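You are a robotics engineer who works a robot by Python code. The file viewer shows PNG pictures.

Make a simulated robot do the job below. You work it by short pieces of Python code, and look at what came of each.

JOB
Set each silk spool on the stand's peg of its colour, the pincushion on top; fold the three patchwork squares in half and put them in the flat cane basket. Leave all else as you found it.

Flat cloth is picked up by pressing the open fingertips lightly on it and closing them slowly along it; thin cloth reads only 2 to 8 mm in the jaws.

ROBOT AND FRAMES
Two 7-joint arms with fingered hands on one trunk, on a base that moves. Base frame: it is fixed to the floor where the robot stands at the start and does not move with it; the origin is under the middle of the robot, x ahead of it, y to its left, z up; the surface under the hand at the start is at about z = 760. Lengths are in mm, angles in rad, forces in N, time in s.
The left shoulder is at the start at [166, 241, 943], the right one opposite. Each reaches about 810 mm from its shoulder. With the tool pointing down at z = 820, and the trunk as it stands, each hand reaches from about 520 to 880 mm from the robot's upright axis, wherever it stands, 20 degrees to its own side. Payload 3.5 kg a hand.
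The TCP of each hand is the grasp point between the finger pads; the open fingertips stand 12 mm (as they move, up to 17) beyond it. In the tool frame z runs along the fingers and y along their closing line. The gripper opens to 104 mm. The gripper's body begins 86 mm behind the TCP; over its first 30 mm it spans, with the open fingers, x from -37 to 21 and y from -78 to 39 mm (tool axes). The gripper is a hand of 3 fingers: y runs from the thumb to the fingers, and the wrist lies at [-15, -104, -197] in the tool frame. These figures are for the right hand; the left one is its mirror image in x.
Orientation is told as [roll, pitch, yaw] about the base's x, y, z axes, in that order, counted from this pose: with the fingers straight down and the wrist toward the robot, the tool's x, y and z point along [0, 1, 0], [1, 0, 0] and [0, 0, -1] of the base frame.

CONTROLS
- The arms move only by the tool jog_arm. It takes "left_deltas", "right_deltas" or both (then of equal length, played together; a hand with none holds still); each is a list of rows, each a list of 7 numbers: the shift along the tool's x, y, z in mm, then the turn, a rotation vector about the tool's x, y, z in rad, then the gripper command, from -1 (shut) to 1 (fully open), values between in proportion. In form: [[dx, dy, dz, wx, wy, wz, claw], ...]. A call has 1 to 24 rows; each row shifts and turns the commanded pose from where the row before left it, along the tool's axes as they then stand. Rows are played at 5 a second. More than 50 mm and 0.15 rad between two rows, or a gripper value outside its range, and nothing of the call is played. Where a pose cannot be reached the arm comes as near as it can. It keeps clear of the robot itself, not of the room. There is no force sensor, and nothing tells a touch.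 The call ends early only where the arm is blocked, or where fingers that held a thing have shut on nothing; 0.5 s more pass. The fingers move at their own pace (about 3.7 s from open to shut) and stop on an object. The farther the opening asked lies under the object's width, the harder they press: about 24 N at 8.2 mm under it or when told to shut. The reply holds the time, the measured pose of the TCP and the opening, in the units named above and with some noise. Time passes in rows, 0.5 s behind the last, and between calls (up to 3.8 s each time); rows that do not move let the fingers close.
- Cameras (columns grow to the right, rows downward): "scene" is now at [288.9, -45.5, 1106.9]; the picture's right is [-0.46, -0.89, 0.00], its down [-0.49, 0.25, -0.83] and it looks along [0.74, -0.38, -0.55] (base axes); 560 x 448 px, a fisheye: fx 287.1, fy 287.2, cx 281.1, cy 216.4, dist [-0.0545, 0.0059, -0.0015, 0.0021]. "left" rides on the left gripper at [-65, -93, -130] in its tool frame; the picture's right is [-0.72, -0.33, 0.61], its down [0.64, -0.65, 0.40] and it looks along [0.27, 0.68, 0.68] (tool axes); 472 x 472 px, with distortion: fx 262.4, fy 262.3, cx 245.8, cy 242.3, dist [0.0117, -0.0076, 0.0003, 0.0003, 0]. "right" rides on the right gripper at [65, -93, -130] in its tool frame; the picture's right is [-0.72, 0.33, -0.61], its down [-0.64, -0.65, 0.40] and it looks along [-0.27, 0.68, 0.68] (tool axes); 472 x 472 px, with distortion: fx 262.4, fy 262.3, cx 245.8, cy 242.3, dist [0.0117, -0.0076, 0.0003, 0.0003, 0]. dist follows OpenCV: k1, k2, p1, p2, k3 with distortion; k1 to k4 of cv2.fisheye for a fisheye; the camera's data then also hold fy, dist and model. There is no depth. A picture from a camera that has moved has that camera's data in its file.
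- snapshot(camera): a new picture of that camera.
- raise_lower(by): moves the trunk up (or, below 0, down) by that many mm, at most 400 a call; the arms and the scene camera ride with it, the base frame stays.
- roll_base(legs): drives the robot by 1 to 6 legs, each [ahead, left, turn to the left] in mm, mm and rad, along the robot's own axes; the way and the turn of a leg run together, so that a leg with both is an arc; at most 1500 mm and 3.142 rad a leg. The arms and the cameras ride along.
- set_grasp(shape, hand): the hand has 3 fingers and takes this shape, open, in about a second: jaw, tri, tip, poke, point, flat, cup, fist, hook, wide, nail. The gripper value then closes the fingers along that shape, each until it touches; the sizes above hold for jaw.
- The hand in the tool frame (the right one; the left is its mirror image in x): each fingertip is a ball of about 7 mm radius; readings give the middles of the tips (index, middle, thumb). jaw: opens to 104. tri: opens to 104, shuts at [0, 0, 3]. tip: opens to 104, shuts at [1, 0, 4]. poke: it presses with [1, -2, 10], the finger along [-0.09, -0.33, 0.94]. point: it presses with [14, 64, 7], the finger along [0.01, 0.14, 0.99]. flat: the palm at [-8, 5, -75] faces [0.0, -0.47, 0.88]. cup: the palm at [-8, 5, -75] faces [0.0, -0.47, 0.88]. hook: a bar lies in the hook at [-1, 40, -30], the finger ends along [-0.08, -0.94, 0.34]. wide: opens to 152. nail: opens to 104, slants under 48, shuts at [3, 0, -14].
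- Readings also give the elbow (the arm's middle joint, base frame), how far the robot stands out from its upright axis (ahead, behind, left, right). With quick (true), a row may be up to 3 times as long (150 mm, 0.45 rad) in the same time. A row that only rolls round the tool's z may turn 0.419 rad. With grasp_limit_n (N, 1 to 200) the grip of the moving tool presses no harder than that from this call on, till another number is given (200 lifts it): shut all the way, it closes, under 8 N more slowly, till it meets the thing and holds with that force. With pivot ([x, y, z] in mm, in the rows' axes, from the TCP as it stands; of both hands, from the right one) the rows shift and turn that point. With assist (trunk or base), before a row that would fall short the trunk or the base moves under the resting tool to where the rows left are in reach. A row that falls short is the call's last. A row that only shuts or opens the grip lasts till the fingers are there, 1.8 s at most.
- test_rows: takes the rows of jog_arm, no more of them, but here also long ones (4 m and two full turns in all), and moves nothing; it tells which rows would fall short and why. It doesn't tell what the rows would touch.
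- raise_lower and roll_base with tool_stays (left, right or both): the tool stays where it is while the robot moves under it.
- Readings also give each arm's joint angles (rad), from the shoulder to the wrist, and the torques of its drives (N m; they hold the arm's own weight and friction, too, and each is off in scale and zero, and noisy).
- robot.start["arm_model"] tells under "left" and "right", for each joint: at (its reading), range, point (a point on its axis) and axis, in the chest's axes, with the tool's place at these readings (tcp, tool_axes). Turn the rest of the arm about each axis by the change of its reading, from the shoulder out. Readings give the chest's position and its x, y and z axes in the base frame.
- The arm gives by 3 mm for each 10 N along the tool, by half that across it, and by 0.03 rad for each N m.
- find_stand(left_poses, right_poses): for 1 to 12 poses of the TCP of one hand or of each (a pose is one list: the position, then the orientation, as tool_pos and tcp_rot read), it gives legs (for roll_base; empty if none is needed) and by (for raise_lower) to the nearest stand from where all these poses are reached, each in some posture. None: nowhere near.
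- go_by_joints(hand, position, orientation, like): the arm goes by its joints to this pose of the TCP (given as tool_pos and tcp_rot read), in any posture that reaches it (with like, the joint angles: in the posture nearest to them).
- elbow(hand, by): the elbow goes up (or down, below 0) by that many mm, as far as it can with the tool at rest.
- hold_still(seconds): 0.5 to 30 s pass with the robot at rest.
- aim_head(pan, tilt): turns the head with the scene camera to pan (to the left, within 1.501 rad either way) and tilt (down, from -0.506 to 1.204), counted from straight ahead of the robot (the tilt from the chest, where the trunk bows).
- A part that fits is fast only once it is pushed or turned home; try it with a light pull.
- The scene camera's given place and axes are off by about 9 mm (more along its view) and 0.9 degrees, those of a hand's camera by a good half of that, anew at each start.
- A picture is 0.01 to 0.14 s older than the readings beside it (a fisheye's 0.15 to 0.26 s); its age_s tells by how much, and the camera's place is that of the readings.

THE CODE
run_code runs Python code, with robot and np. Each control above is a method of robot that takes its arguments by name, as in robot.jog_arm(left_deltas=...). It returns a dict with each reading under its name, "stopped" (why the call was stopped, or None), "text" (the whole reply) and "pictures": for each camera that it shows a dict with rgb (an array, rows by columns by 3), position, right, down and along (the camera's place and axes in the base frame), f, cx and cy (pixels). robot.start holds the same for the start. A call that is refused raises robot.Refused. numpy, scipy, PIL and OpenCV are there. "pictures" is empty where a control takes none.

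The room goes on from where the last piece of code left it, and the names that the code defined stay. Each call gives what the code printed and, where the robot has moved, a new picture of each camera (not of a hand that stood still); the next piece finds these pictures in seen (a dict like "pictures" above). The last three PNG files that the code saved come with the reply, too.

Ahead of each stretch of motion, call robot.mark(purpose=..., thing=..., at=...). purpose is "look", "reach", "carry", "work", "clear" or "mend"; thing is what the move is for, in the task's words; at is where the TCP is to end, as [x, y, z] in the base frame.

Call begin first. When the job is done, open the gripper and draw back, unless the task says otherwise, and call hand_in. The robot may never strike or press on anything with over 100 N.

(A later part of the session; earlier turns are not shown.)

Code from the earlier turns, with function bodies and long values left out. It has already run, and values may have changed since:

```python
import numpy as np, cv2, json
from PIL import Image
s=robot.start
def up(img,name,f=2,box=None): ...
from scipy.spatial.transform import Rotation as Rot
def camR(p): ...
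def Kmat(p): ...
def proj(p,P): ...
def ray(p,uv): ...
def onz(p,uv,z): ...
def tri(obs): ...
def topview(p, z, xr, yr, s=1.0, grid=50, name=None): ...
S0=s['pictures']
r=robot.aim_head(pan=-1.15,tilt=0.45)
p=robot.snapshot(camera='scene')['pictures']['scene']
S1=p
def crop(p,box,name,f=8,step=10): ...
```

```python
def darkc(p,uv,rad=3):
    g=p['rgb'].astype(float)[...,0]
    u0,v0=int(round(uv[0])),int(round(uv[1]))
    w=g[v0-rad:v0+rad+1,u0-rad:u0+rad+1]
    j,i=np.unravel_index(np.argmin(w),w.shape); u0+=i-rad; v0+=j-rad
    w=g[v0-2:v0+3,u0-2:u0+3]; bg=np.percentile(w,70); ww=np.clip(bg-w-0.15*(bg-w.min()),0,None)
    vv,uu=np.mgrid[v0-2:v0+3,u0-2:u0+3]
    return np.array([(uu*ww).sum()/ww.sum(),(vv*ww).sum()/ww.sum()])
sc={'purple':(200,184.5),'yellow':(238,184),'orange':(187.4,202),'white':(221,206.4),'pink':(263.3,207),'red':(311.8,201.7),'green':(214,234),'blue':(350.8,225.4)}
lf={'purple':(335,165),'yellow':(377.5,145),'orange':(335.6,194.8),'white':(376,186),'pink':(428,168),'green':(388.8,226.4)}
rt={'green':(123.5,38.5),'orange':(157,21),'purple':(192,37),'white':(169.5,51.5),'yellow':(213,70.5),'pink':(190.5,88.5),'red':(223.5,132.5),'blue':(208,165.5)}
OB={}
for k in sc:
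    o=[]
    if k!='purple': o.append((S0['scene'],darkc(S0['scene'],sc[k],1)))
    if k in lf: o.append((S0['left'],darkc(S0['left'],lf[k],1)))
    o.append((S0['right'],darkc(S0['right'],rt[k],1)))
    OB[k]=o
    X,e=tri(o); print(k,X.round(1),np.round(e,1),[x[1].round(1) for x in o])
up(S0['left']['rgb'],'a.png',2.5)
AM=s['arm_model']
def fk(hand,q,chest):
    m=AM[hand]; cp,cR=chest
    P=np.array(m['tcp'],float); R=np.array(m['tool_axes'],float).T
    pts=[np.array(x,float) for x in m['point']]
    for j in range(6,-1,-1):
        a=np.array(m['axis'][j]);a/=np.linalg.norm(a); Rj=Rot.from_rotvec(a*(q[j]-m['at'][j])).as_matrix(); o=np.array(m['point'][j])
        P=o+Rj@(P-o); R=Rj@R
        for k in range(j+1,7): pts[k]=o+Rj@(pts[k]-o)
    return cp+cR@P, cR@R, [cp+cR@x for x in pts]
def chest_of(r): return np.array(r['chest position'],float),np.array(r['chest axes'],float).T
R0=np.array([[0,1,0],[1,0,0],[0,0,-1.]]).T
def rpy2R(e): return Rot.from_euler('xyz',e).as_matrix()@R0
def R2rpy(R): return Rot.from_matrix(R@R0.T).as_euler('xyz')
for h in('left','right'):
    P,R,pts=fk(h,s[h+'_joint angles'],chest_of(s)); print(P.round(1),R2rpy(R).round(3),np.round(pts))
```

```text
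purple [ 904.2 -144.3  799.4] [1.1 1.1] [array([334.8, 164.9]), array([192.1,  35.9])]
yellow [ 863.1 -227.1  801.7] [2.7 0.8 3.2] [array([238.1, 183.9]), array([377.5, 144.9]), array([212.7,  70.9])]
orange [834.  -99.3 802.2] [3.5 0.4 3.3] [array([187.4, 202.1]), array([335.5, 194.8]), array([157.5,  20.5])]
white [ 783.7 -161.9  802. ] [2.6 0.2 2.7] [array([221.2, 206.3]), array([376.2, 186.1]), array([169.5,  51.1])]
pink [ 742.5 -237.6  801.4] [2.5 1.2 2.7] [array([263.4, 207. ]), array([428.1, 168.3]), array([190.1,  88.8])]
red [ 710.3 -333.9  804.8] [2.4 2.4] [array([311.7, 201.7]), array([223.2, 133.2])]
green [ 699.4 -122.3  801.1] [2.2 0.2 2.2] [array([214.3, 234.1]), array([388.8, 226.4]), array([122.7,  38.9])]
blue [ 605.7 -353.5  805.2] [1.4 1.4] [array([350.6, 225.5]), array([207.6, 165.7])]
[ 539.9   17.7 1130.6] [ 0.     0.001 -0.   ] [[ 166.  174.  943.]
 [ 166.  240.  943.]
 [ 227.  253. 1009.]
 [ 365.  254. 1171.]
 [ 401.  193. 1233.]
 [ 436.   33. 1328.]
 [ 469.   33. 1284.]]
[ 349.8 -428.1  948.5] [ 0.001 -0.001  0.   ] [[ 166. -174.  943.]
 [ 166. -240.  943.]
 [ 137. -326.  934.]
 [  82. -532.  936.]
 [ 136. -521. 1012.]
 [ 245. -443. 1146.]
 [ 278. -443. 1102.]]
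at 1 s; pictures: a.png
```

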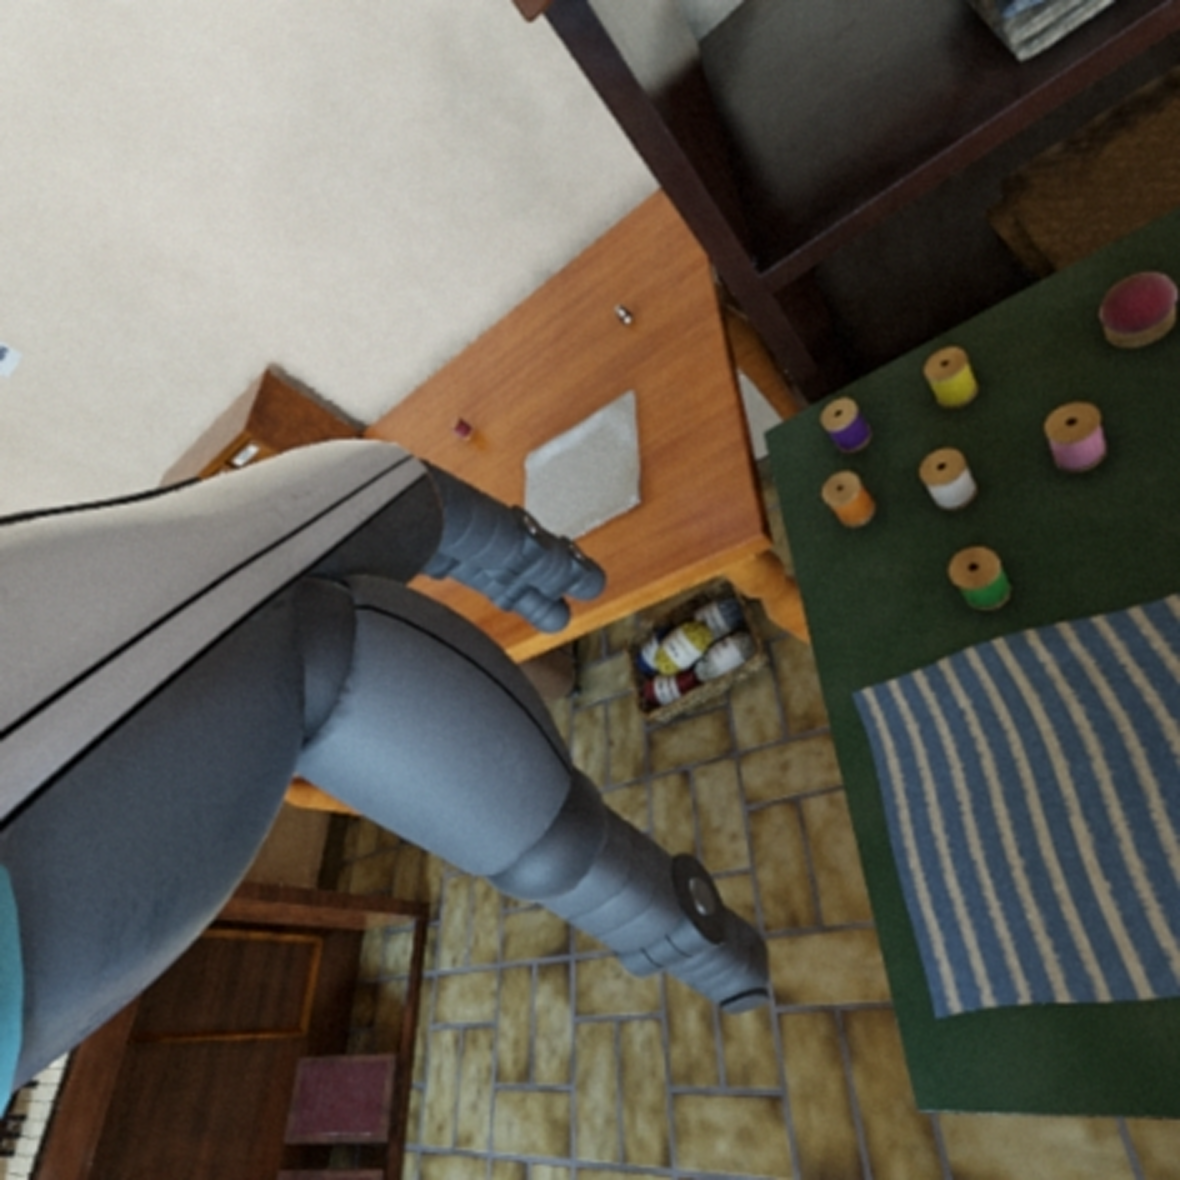

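```python
from scipy.optimize import least_squares
SP={'purple':(904,-144),'yellow':(864,-227),'orange':(834,-99),'white':(785,-162),'pink':(743,-237),'red':(715,-333),'green':(699,-122),'blue':(609,-353),'cush':(800,-341)}
dsc={'blue':(361.2,232.6),'purple':(382,236),'pink':(397.2,232),'white':(398,223.2),'red':(386,215.2),'orange':(367.7,212.2)}
for z in(775,780):
    D={k:onz(S1,v,z) for k,v in dsc.items()}; print({k:v.round(0)[:2] for k,v in D.items()})
    print((D['blue']+D['red'])/2,(D['purple']+D['orange'])/2, np.linalg.norm(D['blue']-D['red'])/2)
print(S1['position'])
# mantel and shelf
for nm,a,b in [('shelf front left',(200.5,139.5),None)]:
    print(tri([(S0['scene'],(200.5,139.5)),(S0['left'],(305,110))]))
print('mantel corner',tri([(S0['scene'],(178.5,37)),(S0['left'],(212,8))]))
def pose(xy,z,yaw): return [xy[0],xy[1],z,0,0,yaw]
for ys,yp in[(0.1,-1.3),(0,-1.0),(0,-1.57)]:
    P=[pose(SP['purple'],795,ys),pose(SP['orange'],795,ys),pose(SP['blue'],795,ys-0.3),pose(SP['purple'],850,ys),pose((280,-865),812,yp),pose((210,-820),812,yp),pose((280,-865),870,yp),pose((280,-800),920,yp)]
    try: print(robot.find_stand(right_poses=P)['text'])
    except Exception as e: print(e)
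```

```text
{'blue': array([ 308., -741.]), 'purple': array([ 253., -745.]), 'pink': array([ 215., -783.]), 'white': array([ 215., -838.]), 'red': array([ 254., -877.]), 'orange': array([ 311., -874.])}
[ 281.2911152 -809.2236114  775.       ] [ 281.93761685 -809.54700791  775.        ] 73.06518287974555
{'blue': array([ 307., -732.]), 'purple': array([ 253., -735.]), 'pink': array([ 215., -773.]), 'white': array([ 216., -827.]), 'red': array([ 254., -866.]), 'orange': array([ 310., -863.])}
[ 280.72973871 -798.87884134  780.        ] [ 281.36688434 -799.19755773  780.        ] 72.00779962533538
[ 242.5  -94.4 1120.5]
(array([1031.0572046 , -181.66215784,  877.414128  ]), [0.8138868046179795, 0.8138868046179266])
mantel corner (array([ 976.83048883, -134.24061234, 1162.80588945]), [2.744687416624282, 2.7446874166242714])
legs: [[225.0, -75.0, 0.0]]
by: 200.0
legs: [[150.0, -75.0, 0.0]]
by: 100.0
legs: [[225.0, -75.0, 0.0]]
by: 200.0
at 1 s; pictures: scene
```

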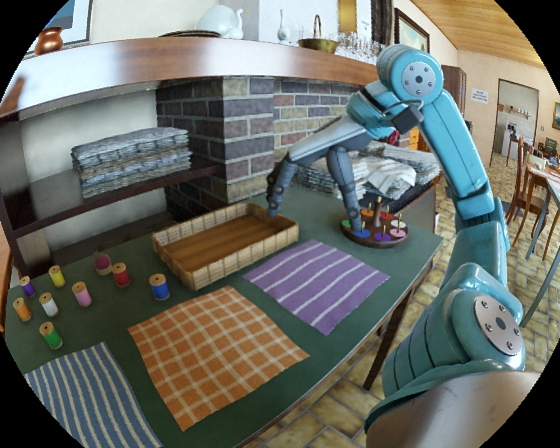

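```python
def ik(hand,P,R,chest,q0,wq=0.02):
    rg=np.array(AM[hand]['range'])
    def f(q):
        p,r,_=fk(hand,q,chest)
        return np.r_[p-P,200*Rot.from_matrix(r@R.T).as_rotvec(),wq*(q-q0)]
    o=least_squares(f,np.clip(q0,rg[:,0]+.03,rg[:,1]-.03),bounds=(rg[:,0]+.02,rg[:,1]-.02),max_nfev=40)
    return o.x,np.linalg.norm(o.fun[:6])
ch0=chest_of(s)
def chest_at(x,y,h,dz=0):
    Rz=Rot.from_euler('z',h).as_matrix(); return Rz@ch0[0]+[x,y,dz],Rz@ch0[1]
qr0=np.array(s['right_joint angles'])
TH=np.radians(-21.7); nU=np.array([np.cos(TH),np.sin(TH)]); nV=np.array([-np.sin(TH),np.cos(TH)])
def uv2xy(u,v): return u*nU+v*nV
def xy2uv(p): return np.array([np.dot(p[:2],nU),np.dot(p[:2],nV)])
STC=np.array([281,-800.])
import time;t=time.time()
for (x,y,h) in[(100,-30,0),(130,-50,0),(150,-60,0),(150,-50,-0.2),(110,-70,0.15)]:
    ch=chest_at(x,y,h); sh=ch[0]+ch[1]@[20,-240.5,0]
    print((x,y,h),'u0',xy2uv([x,y]).round(),sh.round())
    for nm,xy,z in[('purple',SP['purple'],795),('orange',SP['orange'],795),('blue',SP['blue'],795),('pegfar',(250,-868),812),('pegfar',(250,-868),880),('pegnear',(308,-733),812),('top',STC,930)]:
        d=np.array(xy)-sh[:2]; a=np.arctan2(d[1],d[0]); out=[]
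        for dy in(-0.4,0,0.4):
            q,e=ik('right',np.r_[xy,z],rpy2R([0,0,a+dy]),ch,np.array([0.5,1.2,1.5,1.2,1.5,-1.5,0.4])); out.append((round(e,1),round(q[3],2),round(q[5],2)))
        print('  ',nm,round(np.linalg.norm(d)),round(a,2),out)
print(time.time()-t)
```

```text
(100, -30, 0) u0 [104.   9.] [ 266. -270.  943.]
   purple 650 0.2 [(np.float64(0.0), np.float64(0.86), np.float64(-1.46)), (np.float64(0.0), np.float64(0.89), np.float64(-1.37)), (np.float64(0.0), np.float64(0.7), np.float64(-1.27))]
   orange 593 0.29 [(np.float64(0.0), np.float64(1.32), np.float64(-1.58)), (np.float64(0.0), np.float64(1.33), np.float64(-1.47)), (np.float64(0.0), np.float64(1.22), np.float64(-1.12))]
   blue 352 -0.24 [(np.float64(0.0), np.float64(2.43), np.float64(-1.38)), (np.float64(0.0), np.float64(2.44), np.float64(-1.28)), (np.float64(0.0), np.float64(2.37), np.float64(-1.12))]
   pegfar 598 -1.6 [(np.float64(0.0), np.float64(1.27), np.float64(-1.77)), (np.float64(0.0), np.float64(1.29), np.float64(-1.69)), (np.float64(0.0), np.float64(1.18), np.float64(-1.67))]
   pegfar 598 -1.6 [(np.float64(0.0), np.float64(1.18), np.float64(-1.86)), (np.float64(0.0), np.float64(1.2), np.float64(-1.8)), (np.float64(0.0), np.float64(1.08), np.float64(-1.76))]
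   pegnear 464 -1.48 [(np.float64(0.0), np.float64(1.97), np.float64(-1.97)), (np.float64(0.0), np.float64(1.98), np.float64(-1.93)), (np.float64(0.0), np.float64(1.9), np.float64(-1.89))]
   top 530 -1.54 [(np.float64(0.0), np.float64(1.49), np.float64(-1.99)), (np.float64(0.0), np.float64(1.5), np.float64(-1.98)), (np.float64(0.0), np.float64(1.41), np.float64(-1.97))]
(130, -50, 0) u0 [139.   2.] [ 296. -290.  943.]
   purple 625 0.24 [(np.float64(0.0), np.float64(1.09), np.float64(-1.51)), (np.float64(0.0), np.float64(1.11), np.float64(-1.42)), (np.float64(0.0), np.float64(0.97), np.float64(-1.09))]
   orange 571 0.34 [(np.float64(0.0), np.float64(1.45), np.float64(-1.68)), (np.float64(0.0), np.float64(1.47), np.float64(-1.27)), (np.float64(0.0), np.float64(1.37), np.float64(-1.15))]
   blue 319 -0.2 [(np.float64(11.0), np.float64(2.49), np.float64(-1.15)), (np.float64(13.3), np.float64(2.49), np.float64(-0.99)), (np.float64(0.1), np.float64(2.49), np.float64(-1.27))]
   pegfar 579 -1.65 [(np.float64(0.0), np.float64(1.39), np.float64(-1.84)), (np.float64(0.0), np.float64(1.41), np.float64(-1.76)), (np.float64(0.0), np.float64(1.3), np.float64(-1.73))]
   pegfar 579 -1.65 [(np.float64(0.0), np.float64(1.3), np.float64(-1.94)), (np.float64(0.0), np.float64(1.32), np.float64(-1.87)), (np.float64(0.0), np.float64(1.21), np.float64(-1.85))]
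   pegnear 443 -1.54 [(np.float64(0.0), np.float64(2.06), np.float64(-1.98)), (np.float64(0.0), np.float64(2.07), np.float64(-1.95)), (np.float64(0.0), np.float64(2.0), np.float64(-1.91))]
   top 510 -1.6 [(np.float64(0.7), np.float64(1.59), np.float64(-1.99)), (np.float64(0.0), np.float64(1.6), np.float64(-1.99)), (np.float64(0.0), np.float64(1.51), np.float64(-1.97))]
(150, -60, 0) u0 [162.  -0.] [ 316. -300.  943.]
   purple 608 0.26 [(np.float64(0.0), np.float64(1.21), np.float64(-1.61)), (np.float64(0.0), np.float64(1.23), np.float64(-1.35)), (np.float64(0.0), np.float64(1.11), np.float64(-1.12))]
   orange 556 0.37 [(np.float64(0.0), np.float64(1.54), np.float64(-1.63)), (np.float64(0.0), np.float64(1.55), np.float64(-1.27)), (np.float64(0.0), np.float64(1.46), np.float64(-1.18))]
   blue 297 -0.18 [(np.float64(24.9), np.float64(2.49), np.float64(-1.02)), (np.float64(27.2), np.float64(2.49), np.float64(-0.72)), (np.float64(13.7), np.float64(2.49), np.float64(-1.44))]
   pegfar 571 -1.69 [(np.float64(0.0), np.float64(1.44), np.float64(-1.88)), (np.float64(0.0), np.float64(1.45), np.float64(-1.79)), (np.float64(0.0), np.float64(1.35), np.float64(-1.77))]
   pegfar 571 -1.69 [(np.float64(0.0), np.float64(1.35), np.float64(-1.97)), (np.float64(0.0), np.float64(1.37), np.float64(-1.9)), (np.float64(0.0), np.float64(1.26), np.float64(-1.88))]
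   pegnear 433 -1.59 [(np.float64(0.0), np.float64(2.1), np.float64(-1.99)), (np.float64(0.0), np.float64(2.12), np.float64(-1.95)), (np.float64(0.0), np.float64(2.04), np.float64(-1.92))]
   top 501 -1.64 [(np.float64(3.2), np.float64(1.64), np.float64(-1.99)), (np.float64(0.0), np.float64(1.64), np.float64(-1.99)), (np.float64(0.0), np.float64(1.56), np.float64(-1.99))]
(150, -50, -0.2) u0 [158.   9.] [ 265. -319.  943.]
   purple 662 0.27 [(np.float64(0.0), np.float64(0.72), np.float64(-1.42)), (np.float64(0.0), np.float64(0.76), np.float64(-1.1)), (np.float64(0.0), np.float64(0.49), np.float64(-1.07))]
   orange 610 0.37 [(np.float64(0.0), np.float64(1.2), np.float64(-1.47)), (np.float64(0.0), np.float64(1.22), np.float64(-1.01)), (np.float64(0.0), np.float64(1.1), np.float64(-0.98))]
   blue 345 -0.1 [(np.float64(0.0), np.float64(2.46), np.float64(-1.07)), (np.float64(0.0), np.float64(2.47), np.float64(-1.08)), (np.float64(0.0), np.float64(2.4), np.float64(-1.57))]
   pegfar 549 -1.6 [(np.float64(0.0), np.float64(1.56), np.float64(-1.87)), (np.float64(0.0), np.float64(1.58), np.float64(-1.79)), (np.float64(0.0), np.float64(1.48), np.float64(-1.76))]
   pegfar 549 -1.6 [(np.float64(0.0), np.float64(1.48), np.float64(-1.94)), (np.float64(0.0), np.float64(1.49), np.float64(-1.89)), (np.float64(0.0), np.float64(1.4), np.float64(-1.85))]
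   pegnear 416 -1.47 [(np.float64(0.0), np.float64(2.17), np.float64(-1.97)), (np.float64(0.0), np.float64(2.18), np.float64(-1.91)), (np.float64(0.0), np.float64(2.11), np.float64(-1.87))]
   top 482 -1.54 [(np.float64(7.5), np.float64(1.74), np.float64(-1.99)), (np.float64(0.0), np.float64(1.73), np.float64(-1.97)), (np.float64(0.0), np.float64(1.65), np.float64(-1.94))]
(110, -70, 0.15) u0 [128. -24.] [ 310. -283.  943.]
   purple 610 0.23 [(np.float64(0.0), np.float64(1.2), np.float64(-1.59)), (np.float64(0.0), np.float64(1.22), np.float64(-1.38)), (np.float64(0.0), np.float64(1.1), np.float64(-1.3))]
   orange 555 0.34 [(np.float64(0.0), np.float64(1.54), np.float64(-1.66)), (np.float64(0.0), np.float64(1.56), np.float64(-1.5)), (np.float64(0.0), np.float64(1.46), np.float64(-1.18))]
   blue 307 -0.23 [(np.float64(18.9), np.float64(2.49), np.float64(-1.29)), (np.float64(21.2), np.float64(2.49), np.float64(-1.87)), (np.float64(7.8), np.float64(2.49), np.float64(-1.83))]
   pegfar 588 -1.67 [(np.float64(0.0), np.float64(1.34), np.float64(-1.83)), (np.float64(0.0), np.float64(1.35), np.float64(-1.76)), (np.float64(0.0), np.float64(1.24), np.float64(-1.74))]
   pegfar 588 -1.67 [(np.float64(0.0), np.float64(1.24), np.float64(-1.9)), (np.float64(0.0), np.float64(1.26), np.float64(-1.85)), (np.float64(0.0), np.float64(1.15), np.float64(-1.84))]
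   pegnear 450 -1.58 [(np.float64(0.0), np.float64(2.03), np.float64(-1.98)), (np.float64(0.0), np.float64(2.04), np.float64(-1.97)), (np.float64(0.0), np.float64(1.97), np.float64(-1.92))]
   top 518 -1.63 [(np.float64(0.0), np.float64(1.55), np.float64(-1.99)), (np.float64(0.0), np.float64(1.56), np.float64(-1.99)), (np.float64(0.0), np.float64(1.47), np.float64(-1.96))]
9.534945249557495
at 1 s; pictures: none, as the robot has not moved
```

```python
LOG=[]   # dict(cam,p,P,R,tag)
cur=s
def state(r):
    global cur
    if 'right_tool_pos' in r: cur=r
    if r.get('stopped'): print('STOPPED',r['stopped'])
    return r
def tp(h,r=None):
    r=r or cur; return np.array(r[h+'_tool_pos'],float),rpy2R(r[h+'_tcp_rot'])
def show(h=None):
    for hh in([h] if h else['left','right']):
        print(hh,cur[hh+'_tool_pos'],cur[hh+'_tcp_rot'],'gap',cur[hh+'_finger_gap'],'tips',cur[hh+'_fingertips'],'\n  q',cur[hh+'_joint angles'],'elbow',cur[hh+'_elbow'],'tau',cur[hh+'_joint torques'])
    print('chest',cur['chest position'],'base',cur['robot x, y, heading'],'t',cur['clock'])
def snap(cam,tag='',n=3):
    ims=[];ps=[]
    for i in range(n):
        r=robot.snapshot(camera=cam); p=dict(r['pictures'][cam]); ims.append(p['rgb'].astype(np.float32)); ps.append(p); state(r)
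    p['rgb']=np.clip(np.mean(ims,0)+.5,0,255).astype(np.uint8)
    for k in('position','right','down','along'): p[k]=np.mean([x[k] for x in ps],0)
    p['cam']=cam;p['tag']=tag;p['r']={k:v for k,v in cur.items() if k not in('pictures','text')};p['id']=len(LOG)
    LOG.append(p); return p
for c in S0:
    p=S0[c];p['cam']=c;p['tag']='start';p['r']={k:v for k,v in s.items() if k not in('pictures','text')};p['id']=len(LOG);LOG.append(p)
robot.mark(purpose="reach",thing="silk spools and stand (working stand)",at=[450,-458,1048])
r=state(robot.raise_lower(by=100)); show(); print(r['chest axes'],r['stands out'])
r=state(robot.roll_base(legs=[[105,-30,0]])); show(); print(r['text'][-500:])
```

```text
left [541.0, 18.0, 1229.7] [-0.002, 0.003, 0.0] gap 103.7 tips [[-6.1, 58.3, 3.3], [10.9, 59.5, 4.2], [0.8, -59.2, 1.6]] 
  q [2.473, 0.009, -1.018, 1.0, 1.225, -2.009, 0.908] elbow [359.0, 218.0, 1232.0] tau [11.12, 1.61, 4.48, -0.92, -0.25, 0.3, -0.11]
right [350.6, -428.4, 1047.1] [0.002, 0.005, 0.0] gap 103.7 tips [[6.0, 57.7, 3.0], [-10.5, 58.5, 3.5], [1.1, -59.3, 2.0]] 
  q [-0.072, 1.384, 1.393, 2.217, 1.728, -1.937, 0.499] elbow [116.0, -542.0, 1018.0] tau [3.49, 12.36, 3.17, -2.34, -0.03, 0.56, 0.15]
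chest [102.4, -0.1, 1051.5] base [-0.7, -0.3, -0.005] t 3.2
[[0.9589, 0.0001, -0.2836], [0.0, 1.0, 0.0001], [0.2836, -0.0001, 0.9589]] [620.0, 240.0, 300.0, 600.0]
left [645.7, -10.6, 1231.3] [-0.002, 0.0, 0.002] gap 103.7 tips [[-6.1, 58.3, 3.3], [10.9, 59.5, 4.2], [0.8, -59.2, 1.6]] 
  q [2.475, 0.007, -1.018, 1.0, 1.227, -2.011, 0.908] elbow [464.0, 189.0, 1233.0] tau [10.7, 2.13, 4.19, -0.58, -0.35, 0.4, -0.05]
right [456.6, -457.1, 1048.3] [0.002, 0.003, 0.002] gap 103.7 tips [[6.0, 57.7, 3.0], [-10.5, 58.5, 3.5], [1.1, -59.3, 2.0]] 
  q [-0.072, 1.386, 1.396, 2.217, 1.73, -1.937, 0.499] elbow [223.0, -572.0, 1018.0] tau [3.06, 12.15, 2.95, -2.13, -0.13, 0.69, 0.09]
chest [208.0, -29.3, 1051.7] base [106.7, -28.3, -0.001] t 4.8
, 58.5, 3.5], [1.1, -59.3, 2.0]]
right_joint angles: [-0.072, 1.386, 1.396, 2.217, 1.73, -1.937, 0.499]
right_joint torques: [3.06, 12.15, 2.95, -2.13, -0.13, 0.69, 0.09]
right_elbow: [223.0, -572.0, 1018.0]
trunk travel left (down, up): [-146.0, 608.0]
robot x, y, heading: [106.7, -28.3, -0.001]
stands out: [620.0, 240.0, 300.0, 600.0]
chest position: [208.0, -29.3, 1051.7]
chest axes: [[0.9592, 0.0018, -0.2828], [-0.0019, 1.0, -0.0001], [0.2828, 0.0006, 0.9592]]
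head pan, tilt: [-1.152, 0.452]
at 5 s; pictures: scene, right, left
```

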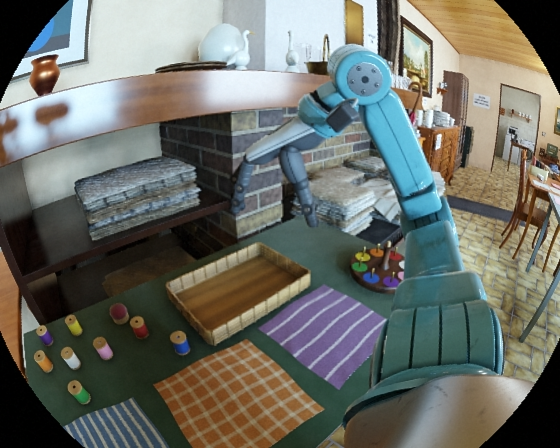

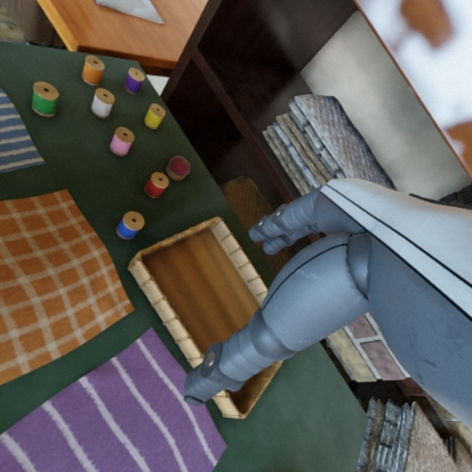

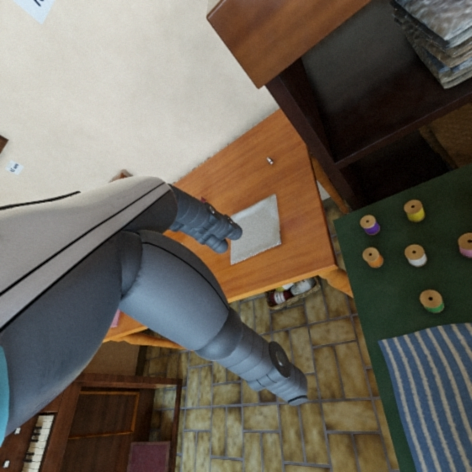

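```python
def chk(dx,dy):
    ch=chest_of(cur); ch=(ch[0]+[dx,dy,0],ch[1]); sh=ch[0]+ch[1]@[20,-240.5,0]
    print(dx,dy,sh.round())
    for nm,xy,z in[('purple',SP['purple'],790),('blue',SP['blue'],790),('blue',SP['blue'],870),('pegfar',(250,-868),805),('pegnear',(308,-733),870),('top',STC,930)]:
        d=np.array(xy)-sh[:2]; a=np.arctan2(d[1],d[0]); out=[]
        for dy_ in(-0.4,0,0.4):
            q,e=ik('right',np.r_[xy,z],rpy2R([0,0,a+dy_]),ch,np.array([0.3,1.2,1.3,1.2,1.5,-1.5,0.4])); out.append([round(float(v),2) for v in(e,q[3],q[5])])
        print('  ',nm,round(np.linalg.norm(d)),round(a,2),out)
chk(0,0);chk(45,-10)
P=[pose(SP['purple'],790,0.1),pose(SP['blue'],790,-0.2),pose((250,-868),805,-1.4)]
print(robot.find_stand(right_poses=P)['text'])
```

```text
0 0 [ 228. -270. 1046.]
   purple 688 0.18 [[4.78, 0.2, -0.98], [2.8, 0.2, -0.88], [14.45, 0.2, -0.91]]
   blue 390 -0.21 [[0.0, 2.28, -1.8], [0.0, 2.29, -1.47], [0.0, 2.22, -1.16]]
   blue 390 -0.21 [[0.0, 2.3, -1.55], [0.0, 2.31, -1.54], [0.0, 2.24, -1.31]]
   pegfar 599 -1.53 [[0.0, 1.28, -1.56], [0.0, 1.3, -1.46], [0.0, 1.19, -1.45]]
   pegnear 470 -1.4 [[0.0, 1.97, -1.94], [0.0, 1.98, -1.85], [0.0, 1.9, -1.8]]
   top 533 -1.47 [[0.0, 1.63, -1.95], [0.0, 1.65, -1.87], [0.0, 1.56, -1.84]]
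45 -10 [ 273. -280. 1046.]
   purple 646 0.21 [[0.0, 0.9, -1.35], [0.0, 0.93, -1.12], [0.0, 0.74, -1.18]]
   blue 344 -0.21 [[0.0, 2.45, -1.36], [0.0, 2.47, -1.09], [0.0, 2.39, -0.83]]
   blue 344 -0.21 [[0.0, 2.48, -1.25], [0.0, 2.49, -1.14], [0.0, 2.42, -1.07]]
   pegfar 589 -1.61 [[0.0, 1.35, -1.61], [0.0, 1.37, -1.51], [0.0, 1.26, -1.5]]
   pegnear 455 -1.49 [[0.0, 2.04, -1.96], [0.0, 2.05, -1.89], [0.0, 1.97, -1.84]]
   top 520 -1.55 [[0.0, 1.7, -1.97], [0.0, 1.71, -1.9], [0.0, 1.62, -1.88]]
legs: []
by: -100.0
at 5 s; pictures: scene
```

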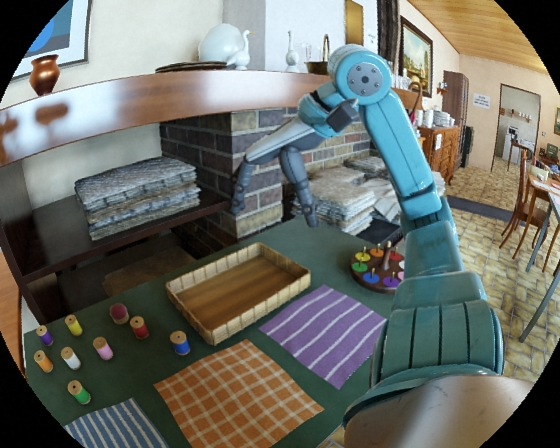

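```python
robot.mark(purpose="reach",thing="silk spools and stand (working stand)",at=[492,-460,1048])
r=state(robot.roll_base(legs=[[36,-3,0]]))
r=state(robot.aim_head(pan=-0.85,tilt=0.65)); show()
A={c:snap(c,'stand0') for c in('scene','right','left')}
up(A['scene']['rgb'],'a.png',2.5)
```

```text
left [681.6, -13.4, 1231.1] [-0.002, 0.0, 0.002] gap 103.7 tips [[-6.1, 58.3, 3.3], [10.9, 59.5, 4.2], [0.8, -59.2, 1.6]] 
  q [2.475, 0.007, -1.018, 1.0, 1.227, -2.011, 0.908] elbow [500.0, 187.0, 1233.0] tau [10.66, 2.09, 4.28, -0.73, -0.34, 0.39, -0.05]
right [492.5, -459.8, 1048.3] [0.002, 0.003, 0.002] gap 103.7 tips [[6.0, 57.7, 3.0], [-10.5, 58.5, 3.5], [1.1, -59.3, 2.0]] 
  q [-0.072, 1.386, 1.396, 2.215, 1.73, -1.937, 0.499] elbow [259.0, -574.0, 1018.0] tau [2.95, 11.92, 2.93, -2.18, -0.09, 0.67, 0.09]
chest [243.9, -32.0, 1051.6] base [139.7, -30.1, 0.004] t 7.3
at 7 s; pictures: scene, right, left, a.png
```

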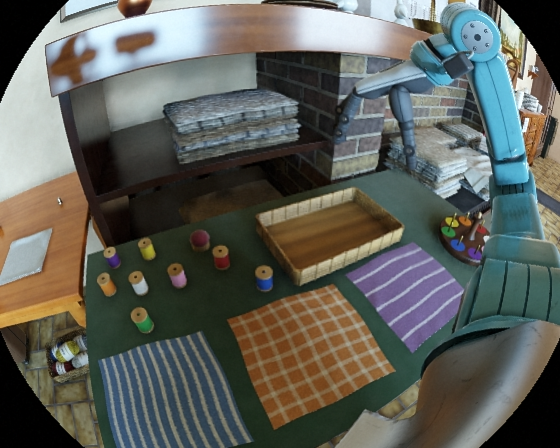

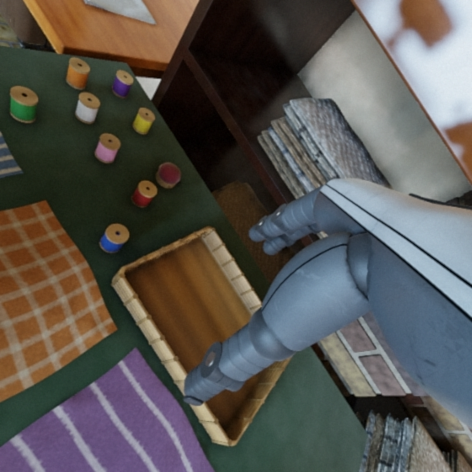

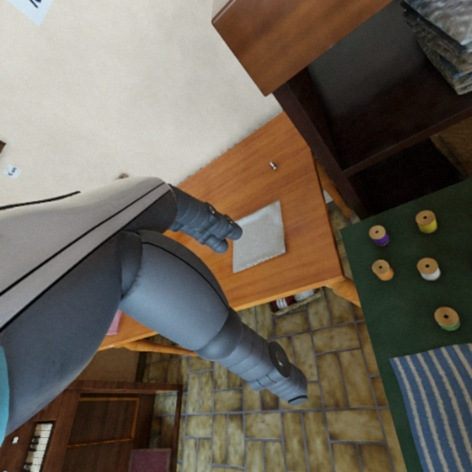

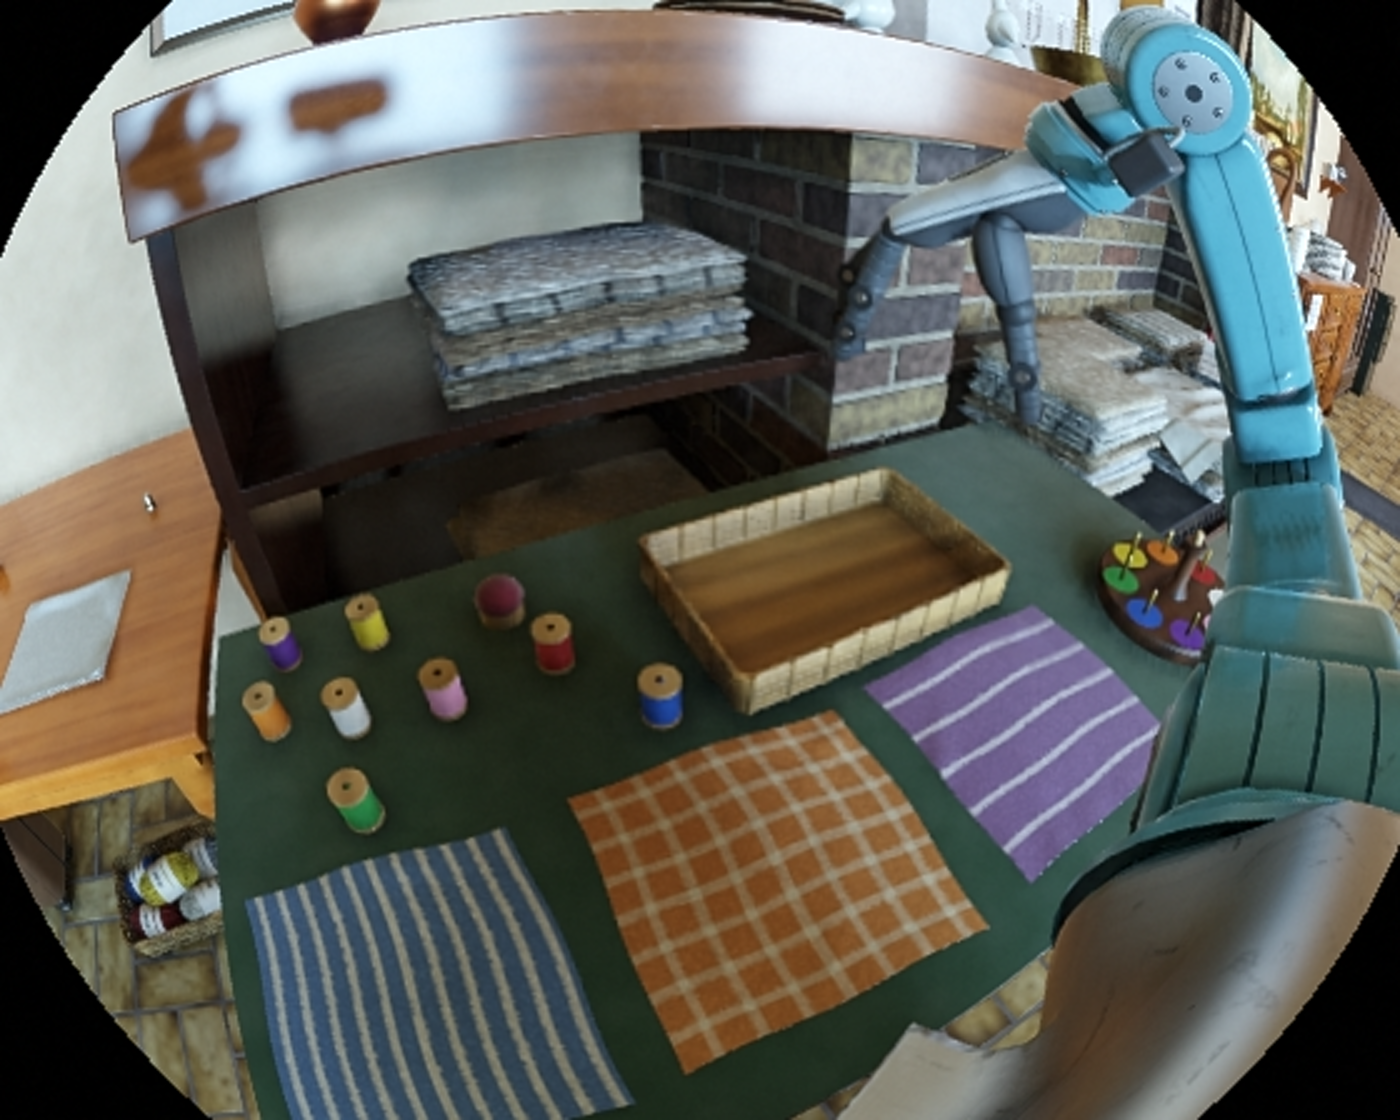

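```python
from scipy.spatial.transform import Slerp
from scipy.interpolate import PchipInterpolator, CubicSpline
GR={'left':1.0,'right':1.0}
def gcmd(gap): return float(np.clip(gap/52.-1,-1,1))
def Ry(yaw,pitch=0,roll=0): return rpy2R([roll,pitch,yaw])
def plan(h,wps,step=46,rstep=0.135,ease=True,n=None,start=None,smooth=True):
    """wps: list of (pos,R or None,grip cmd or None) -> list of (P,R,g)"""
    P0,Rr=start if start is not None else tp(h); g=GR[h]
    Ps=[P0];Rs=[Rr];gs=[g]
    for w in wps:
        Ps.append(np.array(w[0],float)); Rs.append(w[1] if len(w)>1 and w[1] is not None else Rs[-1]); gs.append(w[2] if len(w)>2 and w[2] is not None else gs[-1])
    Ps=np.array(Ps); RR=Rot.from_matrix(np.array(Rs))
    d=np.maximum(np.linalg.norm(np.diff(Ps,axis=0),axis=1)/step,(RR[:-1].inv()*RR[1:]).magnitude()/rstep)+1e-6
    t=np.r_[0,np.cumsum(d)]
    tt=np.linspace(0,t[-1],600)
    PP=PchipInterpolator(t,Ps)(tt) if (smooth and len(t)>2) else np.stack([np.interp(tt,t,Ps[:,i]) for i in range(3)],1)
    sl=Slerp(t,RR); Rt=sl(np.clip(tt,0,t[-1]))
    dd=np.maximum(np.linalg.norm(np.diff(PP,axis=0),axis=1)/step,(Rt[:-1].inv()*Rt[1:]).magnitude()/rstep)+1e-9
    c=np.r_[0,np.cumsum(dd)]; L=c[-1]
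    if n is None: n=max(1,int(np.ceil(L+(1.3 if ease and L>0.6 else 0))))
    w=np.ones(n)
    if ease and n>=3: w[0]=0.55; w[-1]=0.35; w[-2]=0.8 if n>3 else 1
    sfrac=np.cumsum(w)/w.sum()*L
    ti=np.interp(sfrac,c,tt); ti[-1]=t[-1]
    out=[]
    for x in ti:
        out.append((np.array([np.interp(x,tt,PP[:,i]) for i in range(3)]),sl(min(x,t[-1])).as_matrix(),float(np.interp(x,t,gs))))
    return out
def torows(h,seq,start=None):
    P,R=start if start is not None else tp(h); rows=[]
    for p,r,g in seq:
        rows.append([float(v) for v in np.r_[R.T@(p-P),Rot.from_matrix(R.T@r).as_rotvec(),g]]); P,R=p,r
    return rows
def play(h,seq,test=False,**kw):
    rows=torows(h,seq)
    if test:
        print(len(rows),robot.test_rows(**{h+'_deltas':rows[:24]})['text']); return
    for i in range(0,len(rows),24):
        r=state(robot.jog_arm(**{h+'_deltas':rows[i:i+24]},**kw)); GR[h]=rows[min(i+23,len(rows)-1)][6]
        if r.get('stopped'): print(r['text'][:400]); return r
    P,R=tp(h); e=P-seq[-1][0]; er=Rot.from_matrix(R@seq[-1][1].T).as_rotvec()
    print(h,len(rows),'rows ->',P,'err',e.round(1),er.round(3),'gap',cur[h+'_finger_gap'])
    return r
def go(h,wps,test=False,step=46,n=None,ease=True,**kw): return play(h,plan(h,wps,step=step,n=n,ease=ease),test=test,**kw)
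robot.mark(purpose="reach",thing="red silk spool",at=[715,-333,790])
wp=[((670,-350,915),Ry(-0.1),gcmd(60))]
go('right',wp,test=True)
go('right',wp); show('right')
B=snap('right','app1')
up(B['rgb'],'a.png',2.5)
```

```text
7 every row is in reach
right fingertips at the last pose, as now bent (base frame): [[728.0, -350.0, 912.0], [727.0, -367.0, 911.0], [611.0, -344.0, 913.0]]
right 7 rows -> [ 670.1 -350.4  914.7] err [ 0.1 -0.4 -0.3] [-0.002  0.005  0.   ] gap 57.4
right [670.1, -350.4, 914.7] [-0.003, 0.005, -0.1] gap 57.4 tips [[6.0, 34.8, 4.6], [-10.9, 37.7, 3.6], [0.6, -34.6, 3.0]] 
  q [-0.531, 1.909, 0.958, 2.178, 1.262, -1.192, 1.087] elbow [365.0, -549.0, 1117.0] tau [9.02, 6.1, 5.02, -1.79, -0.32, 0.5, 0.17]
chest [244.0, -32.1, 1051.2] base [139.7, -30.1, 0.004] t 9.2
at 9 s; pictures: scene, right, a.png
```

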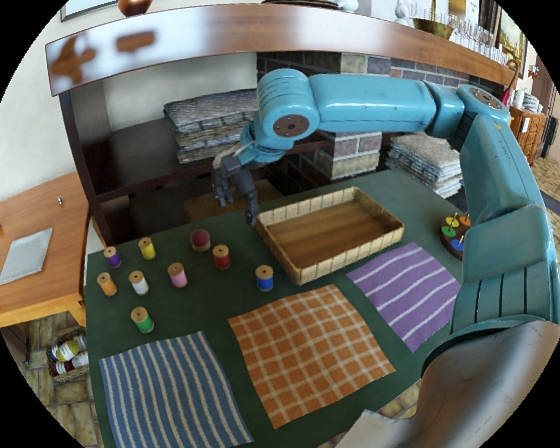

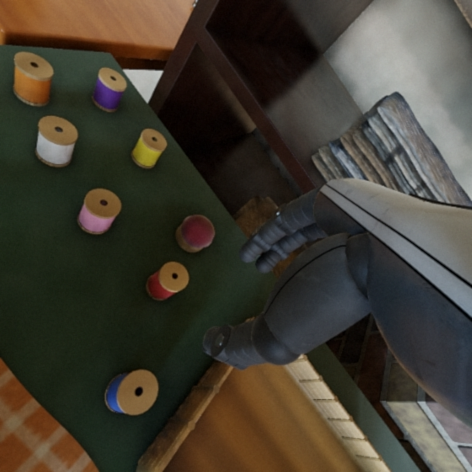

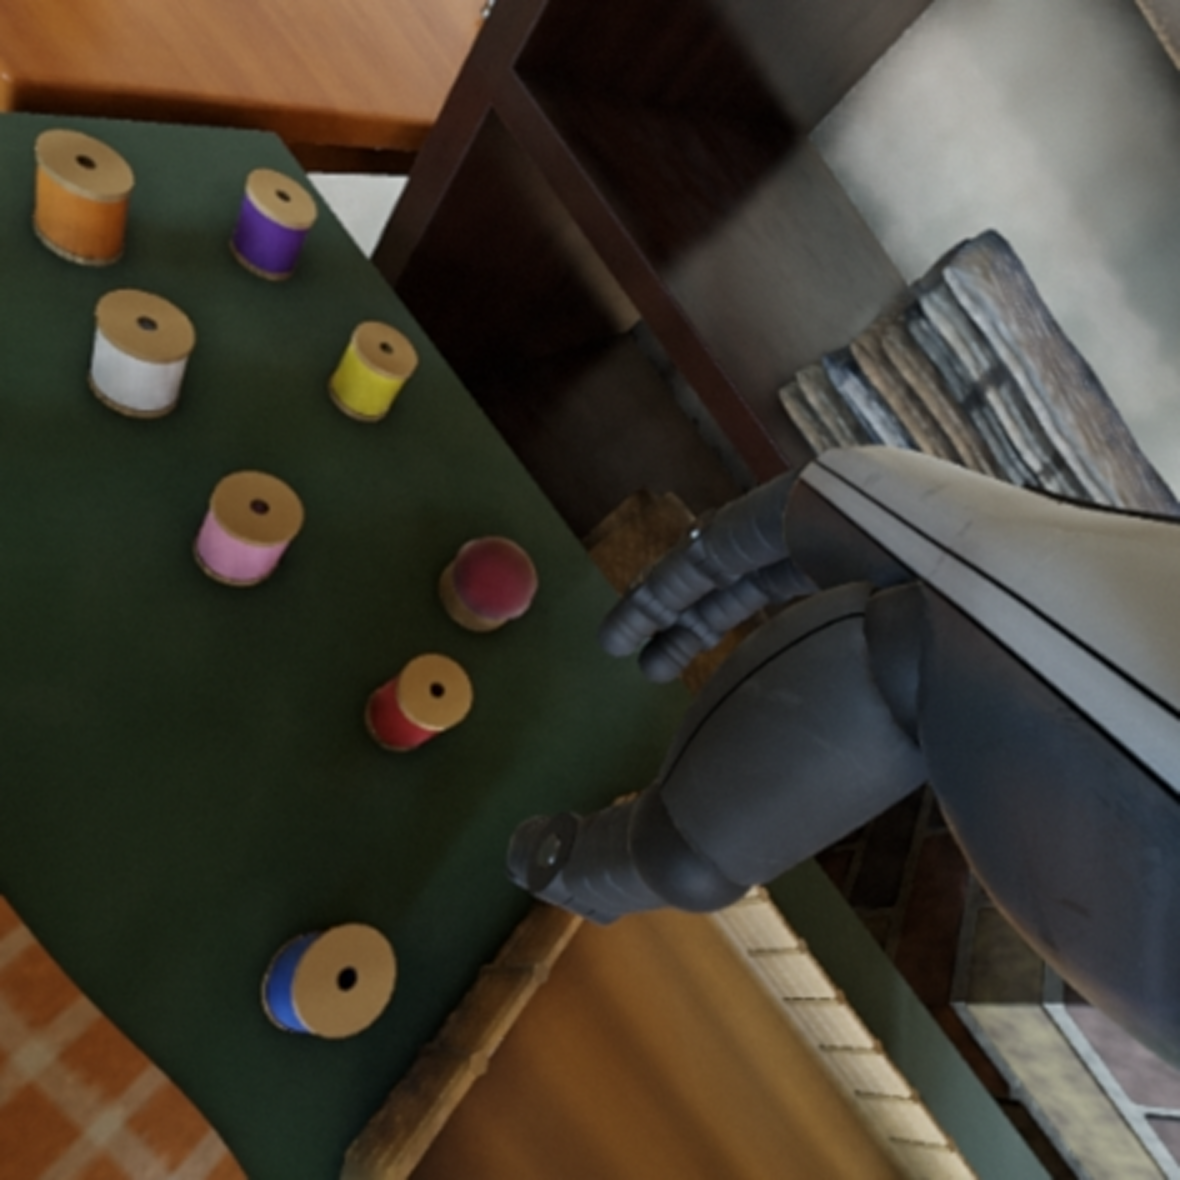

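```python
from scipy.ndimage import map_coordinates, gaussian_filter1d
CAL={c:np.zeros(6) for c in('right','left','scene')}
def corr(p,cal=None,extra=None):
    x=CAL[p['cam']] if cal is None else cal
    if extra is not None: x=x+extra
    R=camR(p); Rn=R@Rot.from_rotvec(x[3:]).as_matrix(); q=dict(p)
    q['position']=p['position']+R@x[:3]; q['right'],q['down'],q['along']=Rn[:,0],Rn[:,1],Rn[:,2]
    return q
def samp(p,uv):
    im=p['rgb'].astype(np.float32)
    return np.stack([map_coordinates(im[...,c],[uv[...,1],uv[...,0]],order=3,mode='nearest') for c in range(3)],-1)
def fitcirc(p,C,rad,win,mode='rim',it=3,E=None,fixr=False,angs=None):
    C=np.array(C,float); E=np.eye(3)[:2] if E is None else E
    a=np.linspace(0,2*np.pi,72,endpoint=False) if angs is None else angs; D=np.stack([np.cos(a),np.sin(a)],1)
    for k in range(it):
        rs=np.linspace(max(rad-win,0),rad+win,61)
        pts=C+(D[:,None,:]*rs[None,:,None])@E
        uv=proj(p,pts); I=samp(p,uv)
        ok=(uv.min((1,2))>1)&(uv[...,0].max(1)<p['rgb'].shape[1]-2)&(uv[...,1].max(1)<p['rgb'].shape[0]-2)
        if ok.sum()<20: return None
        G=gaussian_filter1d(I,2,axis=1,order=1,mode='nearest')
        g=G.sum(-1) if mode=='hole' else np.linalg.norm(G,axis=-1)
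        j=np.clip(g[:,2:-2].argmax(1)+2,1,59); i=np.arange(len(a))
        den=g[i,j-1]-2*g[i,j]+g[i,j+1]; sub=np.clip(0.5*(g[i,j-1]-g[i,j+1])/np.where(abs(den)<1e-9,-1,den),-1,1)
        r=rs[j]+sub*(rs[1]-rs[0]); Q=(D*r[:,None])[ok]; w=np.sqrt(np.clip(g[i,j][ok]/np.median(g[i,j][ok]),0,1))
        o=least_squares(lambda x:w*(np.linalg.norm(Q-x[:2],axis=1)-(rad if fixr else x[2])),[0,0,rad],loss='cauchy',f_scale=0.25)
        C=C+o.x[:2]@E
        if not fixr: rad=o.x[2]
        win=max(win*0.6,1.5)
    return dict(C=C,r=rad,uv=proj(p,C),med=float(np.median(abs(o.fun))))
def findtop(p,C,search=10):
    # coarse: wood disc with dark middle in the rectified plane
    s_=2;R_=search+22
    g=np.arange(-R_,R_+.01,1/s_); X,Y=np.meshgrid(g,g,indexing='ij')
    uv=proj(p,np.stack([X+C[0],Y+C[1],np.full_like(X,C[2])],-1))
    if uv[len(g)//2,len(g)//2].min()<6 or uv[len(g)//2,len(g)//2,0]>p['rgb'].shape[1]-6 or uv[len(g)//2,len(g)//2,1]>p['rgb'].shape[0]-6: return None
    I=cv2.remap(p['rgb'],uv[...,0].astype(np.float32),uv[...,1].astype(np.float32),cv2.INTER_CUBIC).astype(np.float32)
    r,gg,b=I[...,0],I[...,1],I[...,2]; wood=np.clip(np.minimum(r-b,3*(r-gg)),0,None)*(gg>b)*(gg>0.55*r)
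    k=np.arange(-21,21.01,1/s_); rr=np.hypot(*np.meshgrid(k,k)); T=((rr>4)&(rr<15)).astype(np.float32)
    m=cv2.matchTemplate(wood.astype(np.float32),T,cv2.TM_CCOEFF_NORMED); i,j=np.unravel_index(m.argmax(),m.shape)
    return np.array([C[0]+g[i]+21,C[1]+g[j]+21,C[2]]),m.max()
LM={k:np.r_[v,802.] for k,v in SP.items() if k!='cush'}
OBS={}  # (pic id, landmark)-> (uv,sigma)
def see_spools(p,names=None,verbose=True,search=12):
    q=corr(p)
    for k in names or [k for k in SP if k!='cush' and k not in DONE]:
        t=findtop(q,LM[k],search)
        if t is None or t[1]<0.45: continue
        a=fitcirc(q,t[0],16,3); 
        if a is None: continue
        b=fitcirc(q,a['C'],3,2.5,'hole')
        if b is None: continue
        d=np.linalg.norm(a['uv']-b['uv'])
        if verbose: print(p['id'],p['cam'],k,'m%.2f'%t[1],a['C'][:2].round(1),'r%.2f e%.2f'%(a['r'],a['med']),'hole',(b['C']-a['C'])[:2].round(2),'r%.2f'%b['r'],'dpx%.2f'%d)
        if d<0.8: OBS[(p['id'],k)]=((a['uv']+b['uv'])/2,0.2)
DONE=set()
for p in LOG:
    if p['cam']!='scene': see_spools(p)
```

```text
1 right purple m0.69 [ 894.5 -146.9] r16.60 e0.34 hole [0.04 0.2 ] r3.61 dpx0.10
1 right yellow m0.68 [ 855.5 -228.2] r16.43 e0.41 hole [0.12 0.71] r2.94 dpx0.36
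1 right white m0.76 [ 777.8 -163.9] r15.98 e0.15 hole [-0.56  0.83] r3.10 dpx0.61
1 right pink m0.76 [ 733.9 -239.1] r18.06 e0.55 hole [2.57 0.77] r2.92 dpx0.77
1 right red m0.69 [ 709.2 -334.8] r17.08 e0.42 hole [0.8  0.74] r2.72 dpx0.48
1 right green m0.83 [ 693.8 -124.7] r16.03 e0.39 hole [0.07 0.14] r2.92 dpx0.09
1 right blue m0.86 [ 607.4 -353.4] r16.07 e0.26 hole [ 0.21 -0.22] r2.81 dpx0.16
2 left purple m0.85 [ 900.3 -143.5] r17.48 e0.54 hole [ 2.66 -1.34] r3.03 dpx0.97
2 left yellow m0.79 [ 863.1 -226.8] r16.66 e0.34 hole [ 0.99 -0.03] r2.74 dpx0.37
2 left orange m0.57 [833.3 -99.2] r16.52 e0.32 hole [0.55 0.16] r2.41 dpx0.22
2 left white m0.85 [ 782.9 -161.6] r16.83 e0.36 hole [ 1.09 -0.06] r2.86 dpx0.46
2 left pink m0.84 [ 742.3 -236.1] r16.85 e0.33 hole [ 0.84 -0.64] r3.08 dpx0.48
2 left green m0.90 [ 698.1 -121.9] r16.39 e0.27 hole [0.86 0.08] r2.94 dpx0.46
4 right purple m0.86 [ 900.3 -145.3] r16.07 e0.34 hole [-0.   -0.15] r3.09 dpx0.09
4 right yellow m0.75 [ 859.  -227.7] r16.93 e0.49 hole [1.93 1.17] r2.34 dpx0.77
4 right orange m0.54 [ 832.1 -100.3] r16.02 e0.20 hole [-0.13  0.03] r3.11 dpx0.07
4 right white m0.84 [ 780.9 -163.5] r17.51 e0.39 hole [1.24 1.6 ] r2.57 dpx0.97
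4 right pink m0.84 [ 740.  -238.1] r17.14 e0.46 hole [0.8  1.74] r2.02 dpx1.09
4 right red m0.79 [ 714.5 -334. ] r16.76 e0.37 hole [0.72 0.57] r2.81 dpx0.44
4 right green m0.88 [ 696.3 -124.1] r17.58 e0.42 hole [1.57 0.96] r2.96 dpx0.87
4 right blue m0.91 [ 610.5 -353.3] r16.65 e0.30 hole [0.93 0.42] r2.69 dpx0.61
5 left purple m0.88 [ 903.2 -144.8] r16.76 e0.33 hole [ 1.23 -0.21] r2.60 dpx0.51
5 left yellow m0.79 [ 865.3 -227.4] r16.29 e0.20 hole [0.16 0.16] r2.87 dpx0.13
5 left orange m0.71 [818.4 -98.4] r14.54 e0.25 hole [3.87 0.24] r2.76 dpx1.94
5 left white m0.89 [ 785.2 -162.1] r16.39 e0.17 hole [ 0.11 -0.11] r2.89 dpx0.08
5 left green m0.91 [ 699.6 -122.4] r16.47 e0.16 hole [ 0.48 -0.05] r2.97 dpx0.34
6 right purple m0.87 [ 900.  -145.6] r15.91 e0.16 hole [-0.02 -0.07] r2.97 dpx0.07
6 right yellow m0.79 [ 861.1 -227. ] r15.76 e0.18 hole [-0.11  0.09] r3.13 dpx0.11
6 right orange m0.61 [ 832.4 -101.1] r15.83 e0.10 hole [-0.2   0.04] r3.09 dpx0.19
6 right white m0.88 [ 781.5 -163.9] r17.10 e0.35 hole [1.18 0.97] r3.17 dpx1.25
6 right pink m0.88 [ 741.2 -237. ] r16.27 e0.29 hole [0.63 0.05] r3.22 dpx0.56
6 right red m0.87 [ 715.9 -332.3] r16.01 e0.15 hole [ 0.45 -0.09] r3.08 dpx0.40
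6 right blue m0.93 [ 613.4 -351.5] r15.98 e0.10 hole [ 0.21 -0.29] r3.13 dpx0.48
at 9 s; pictures: none, as the robot has not moved
```

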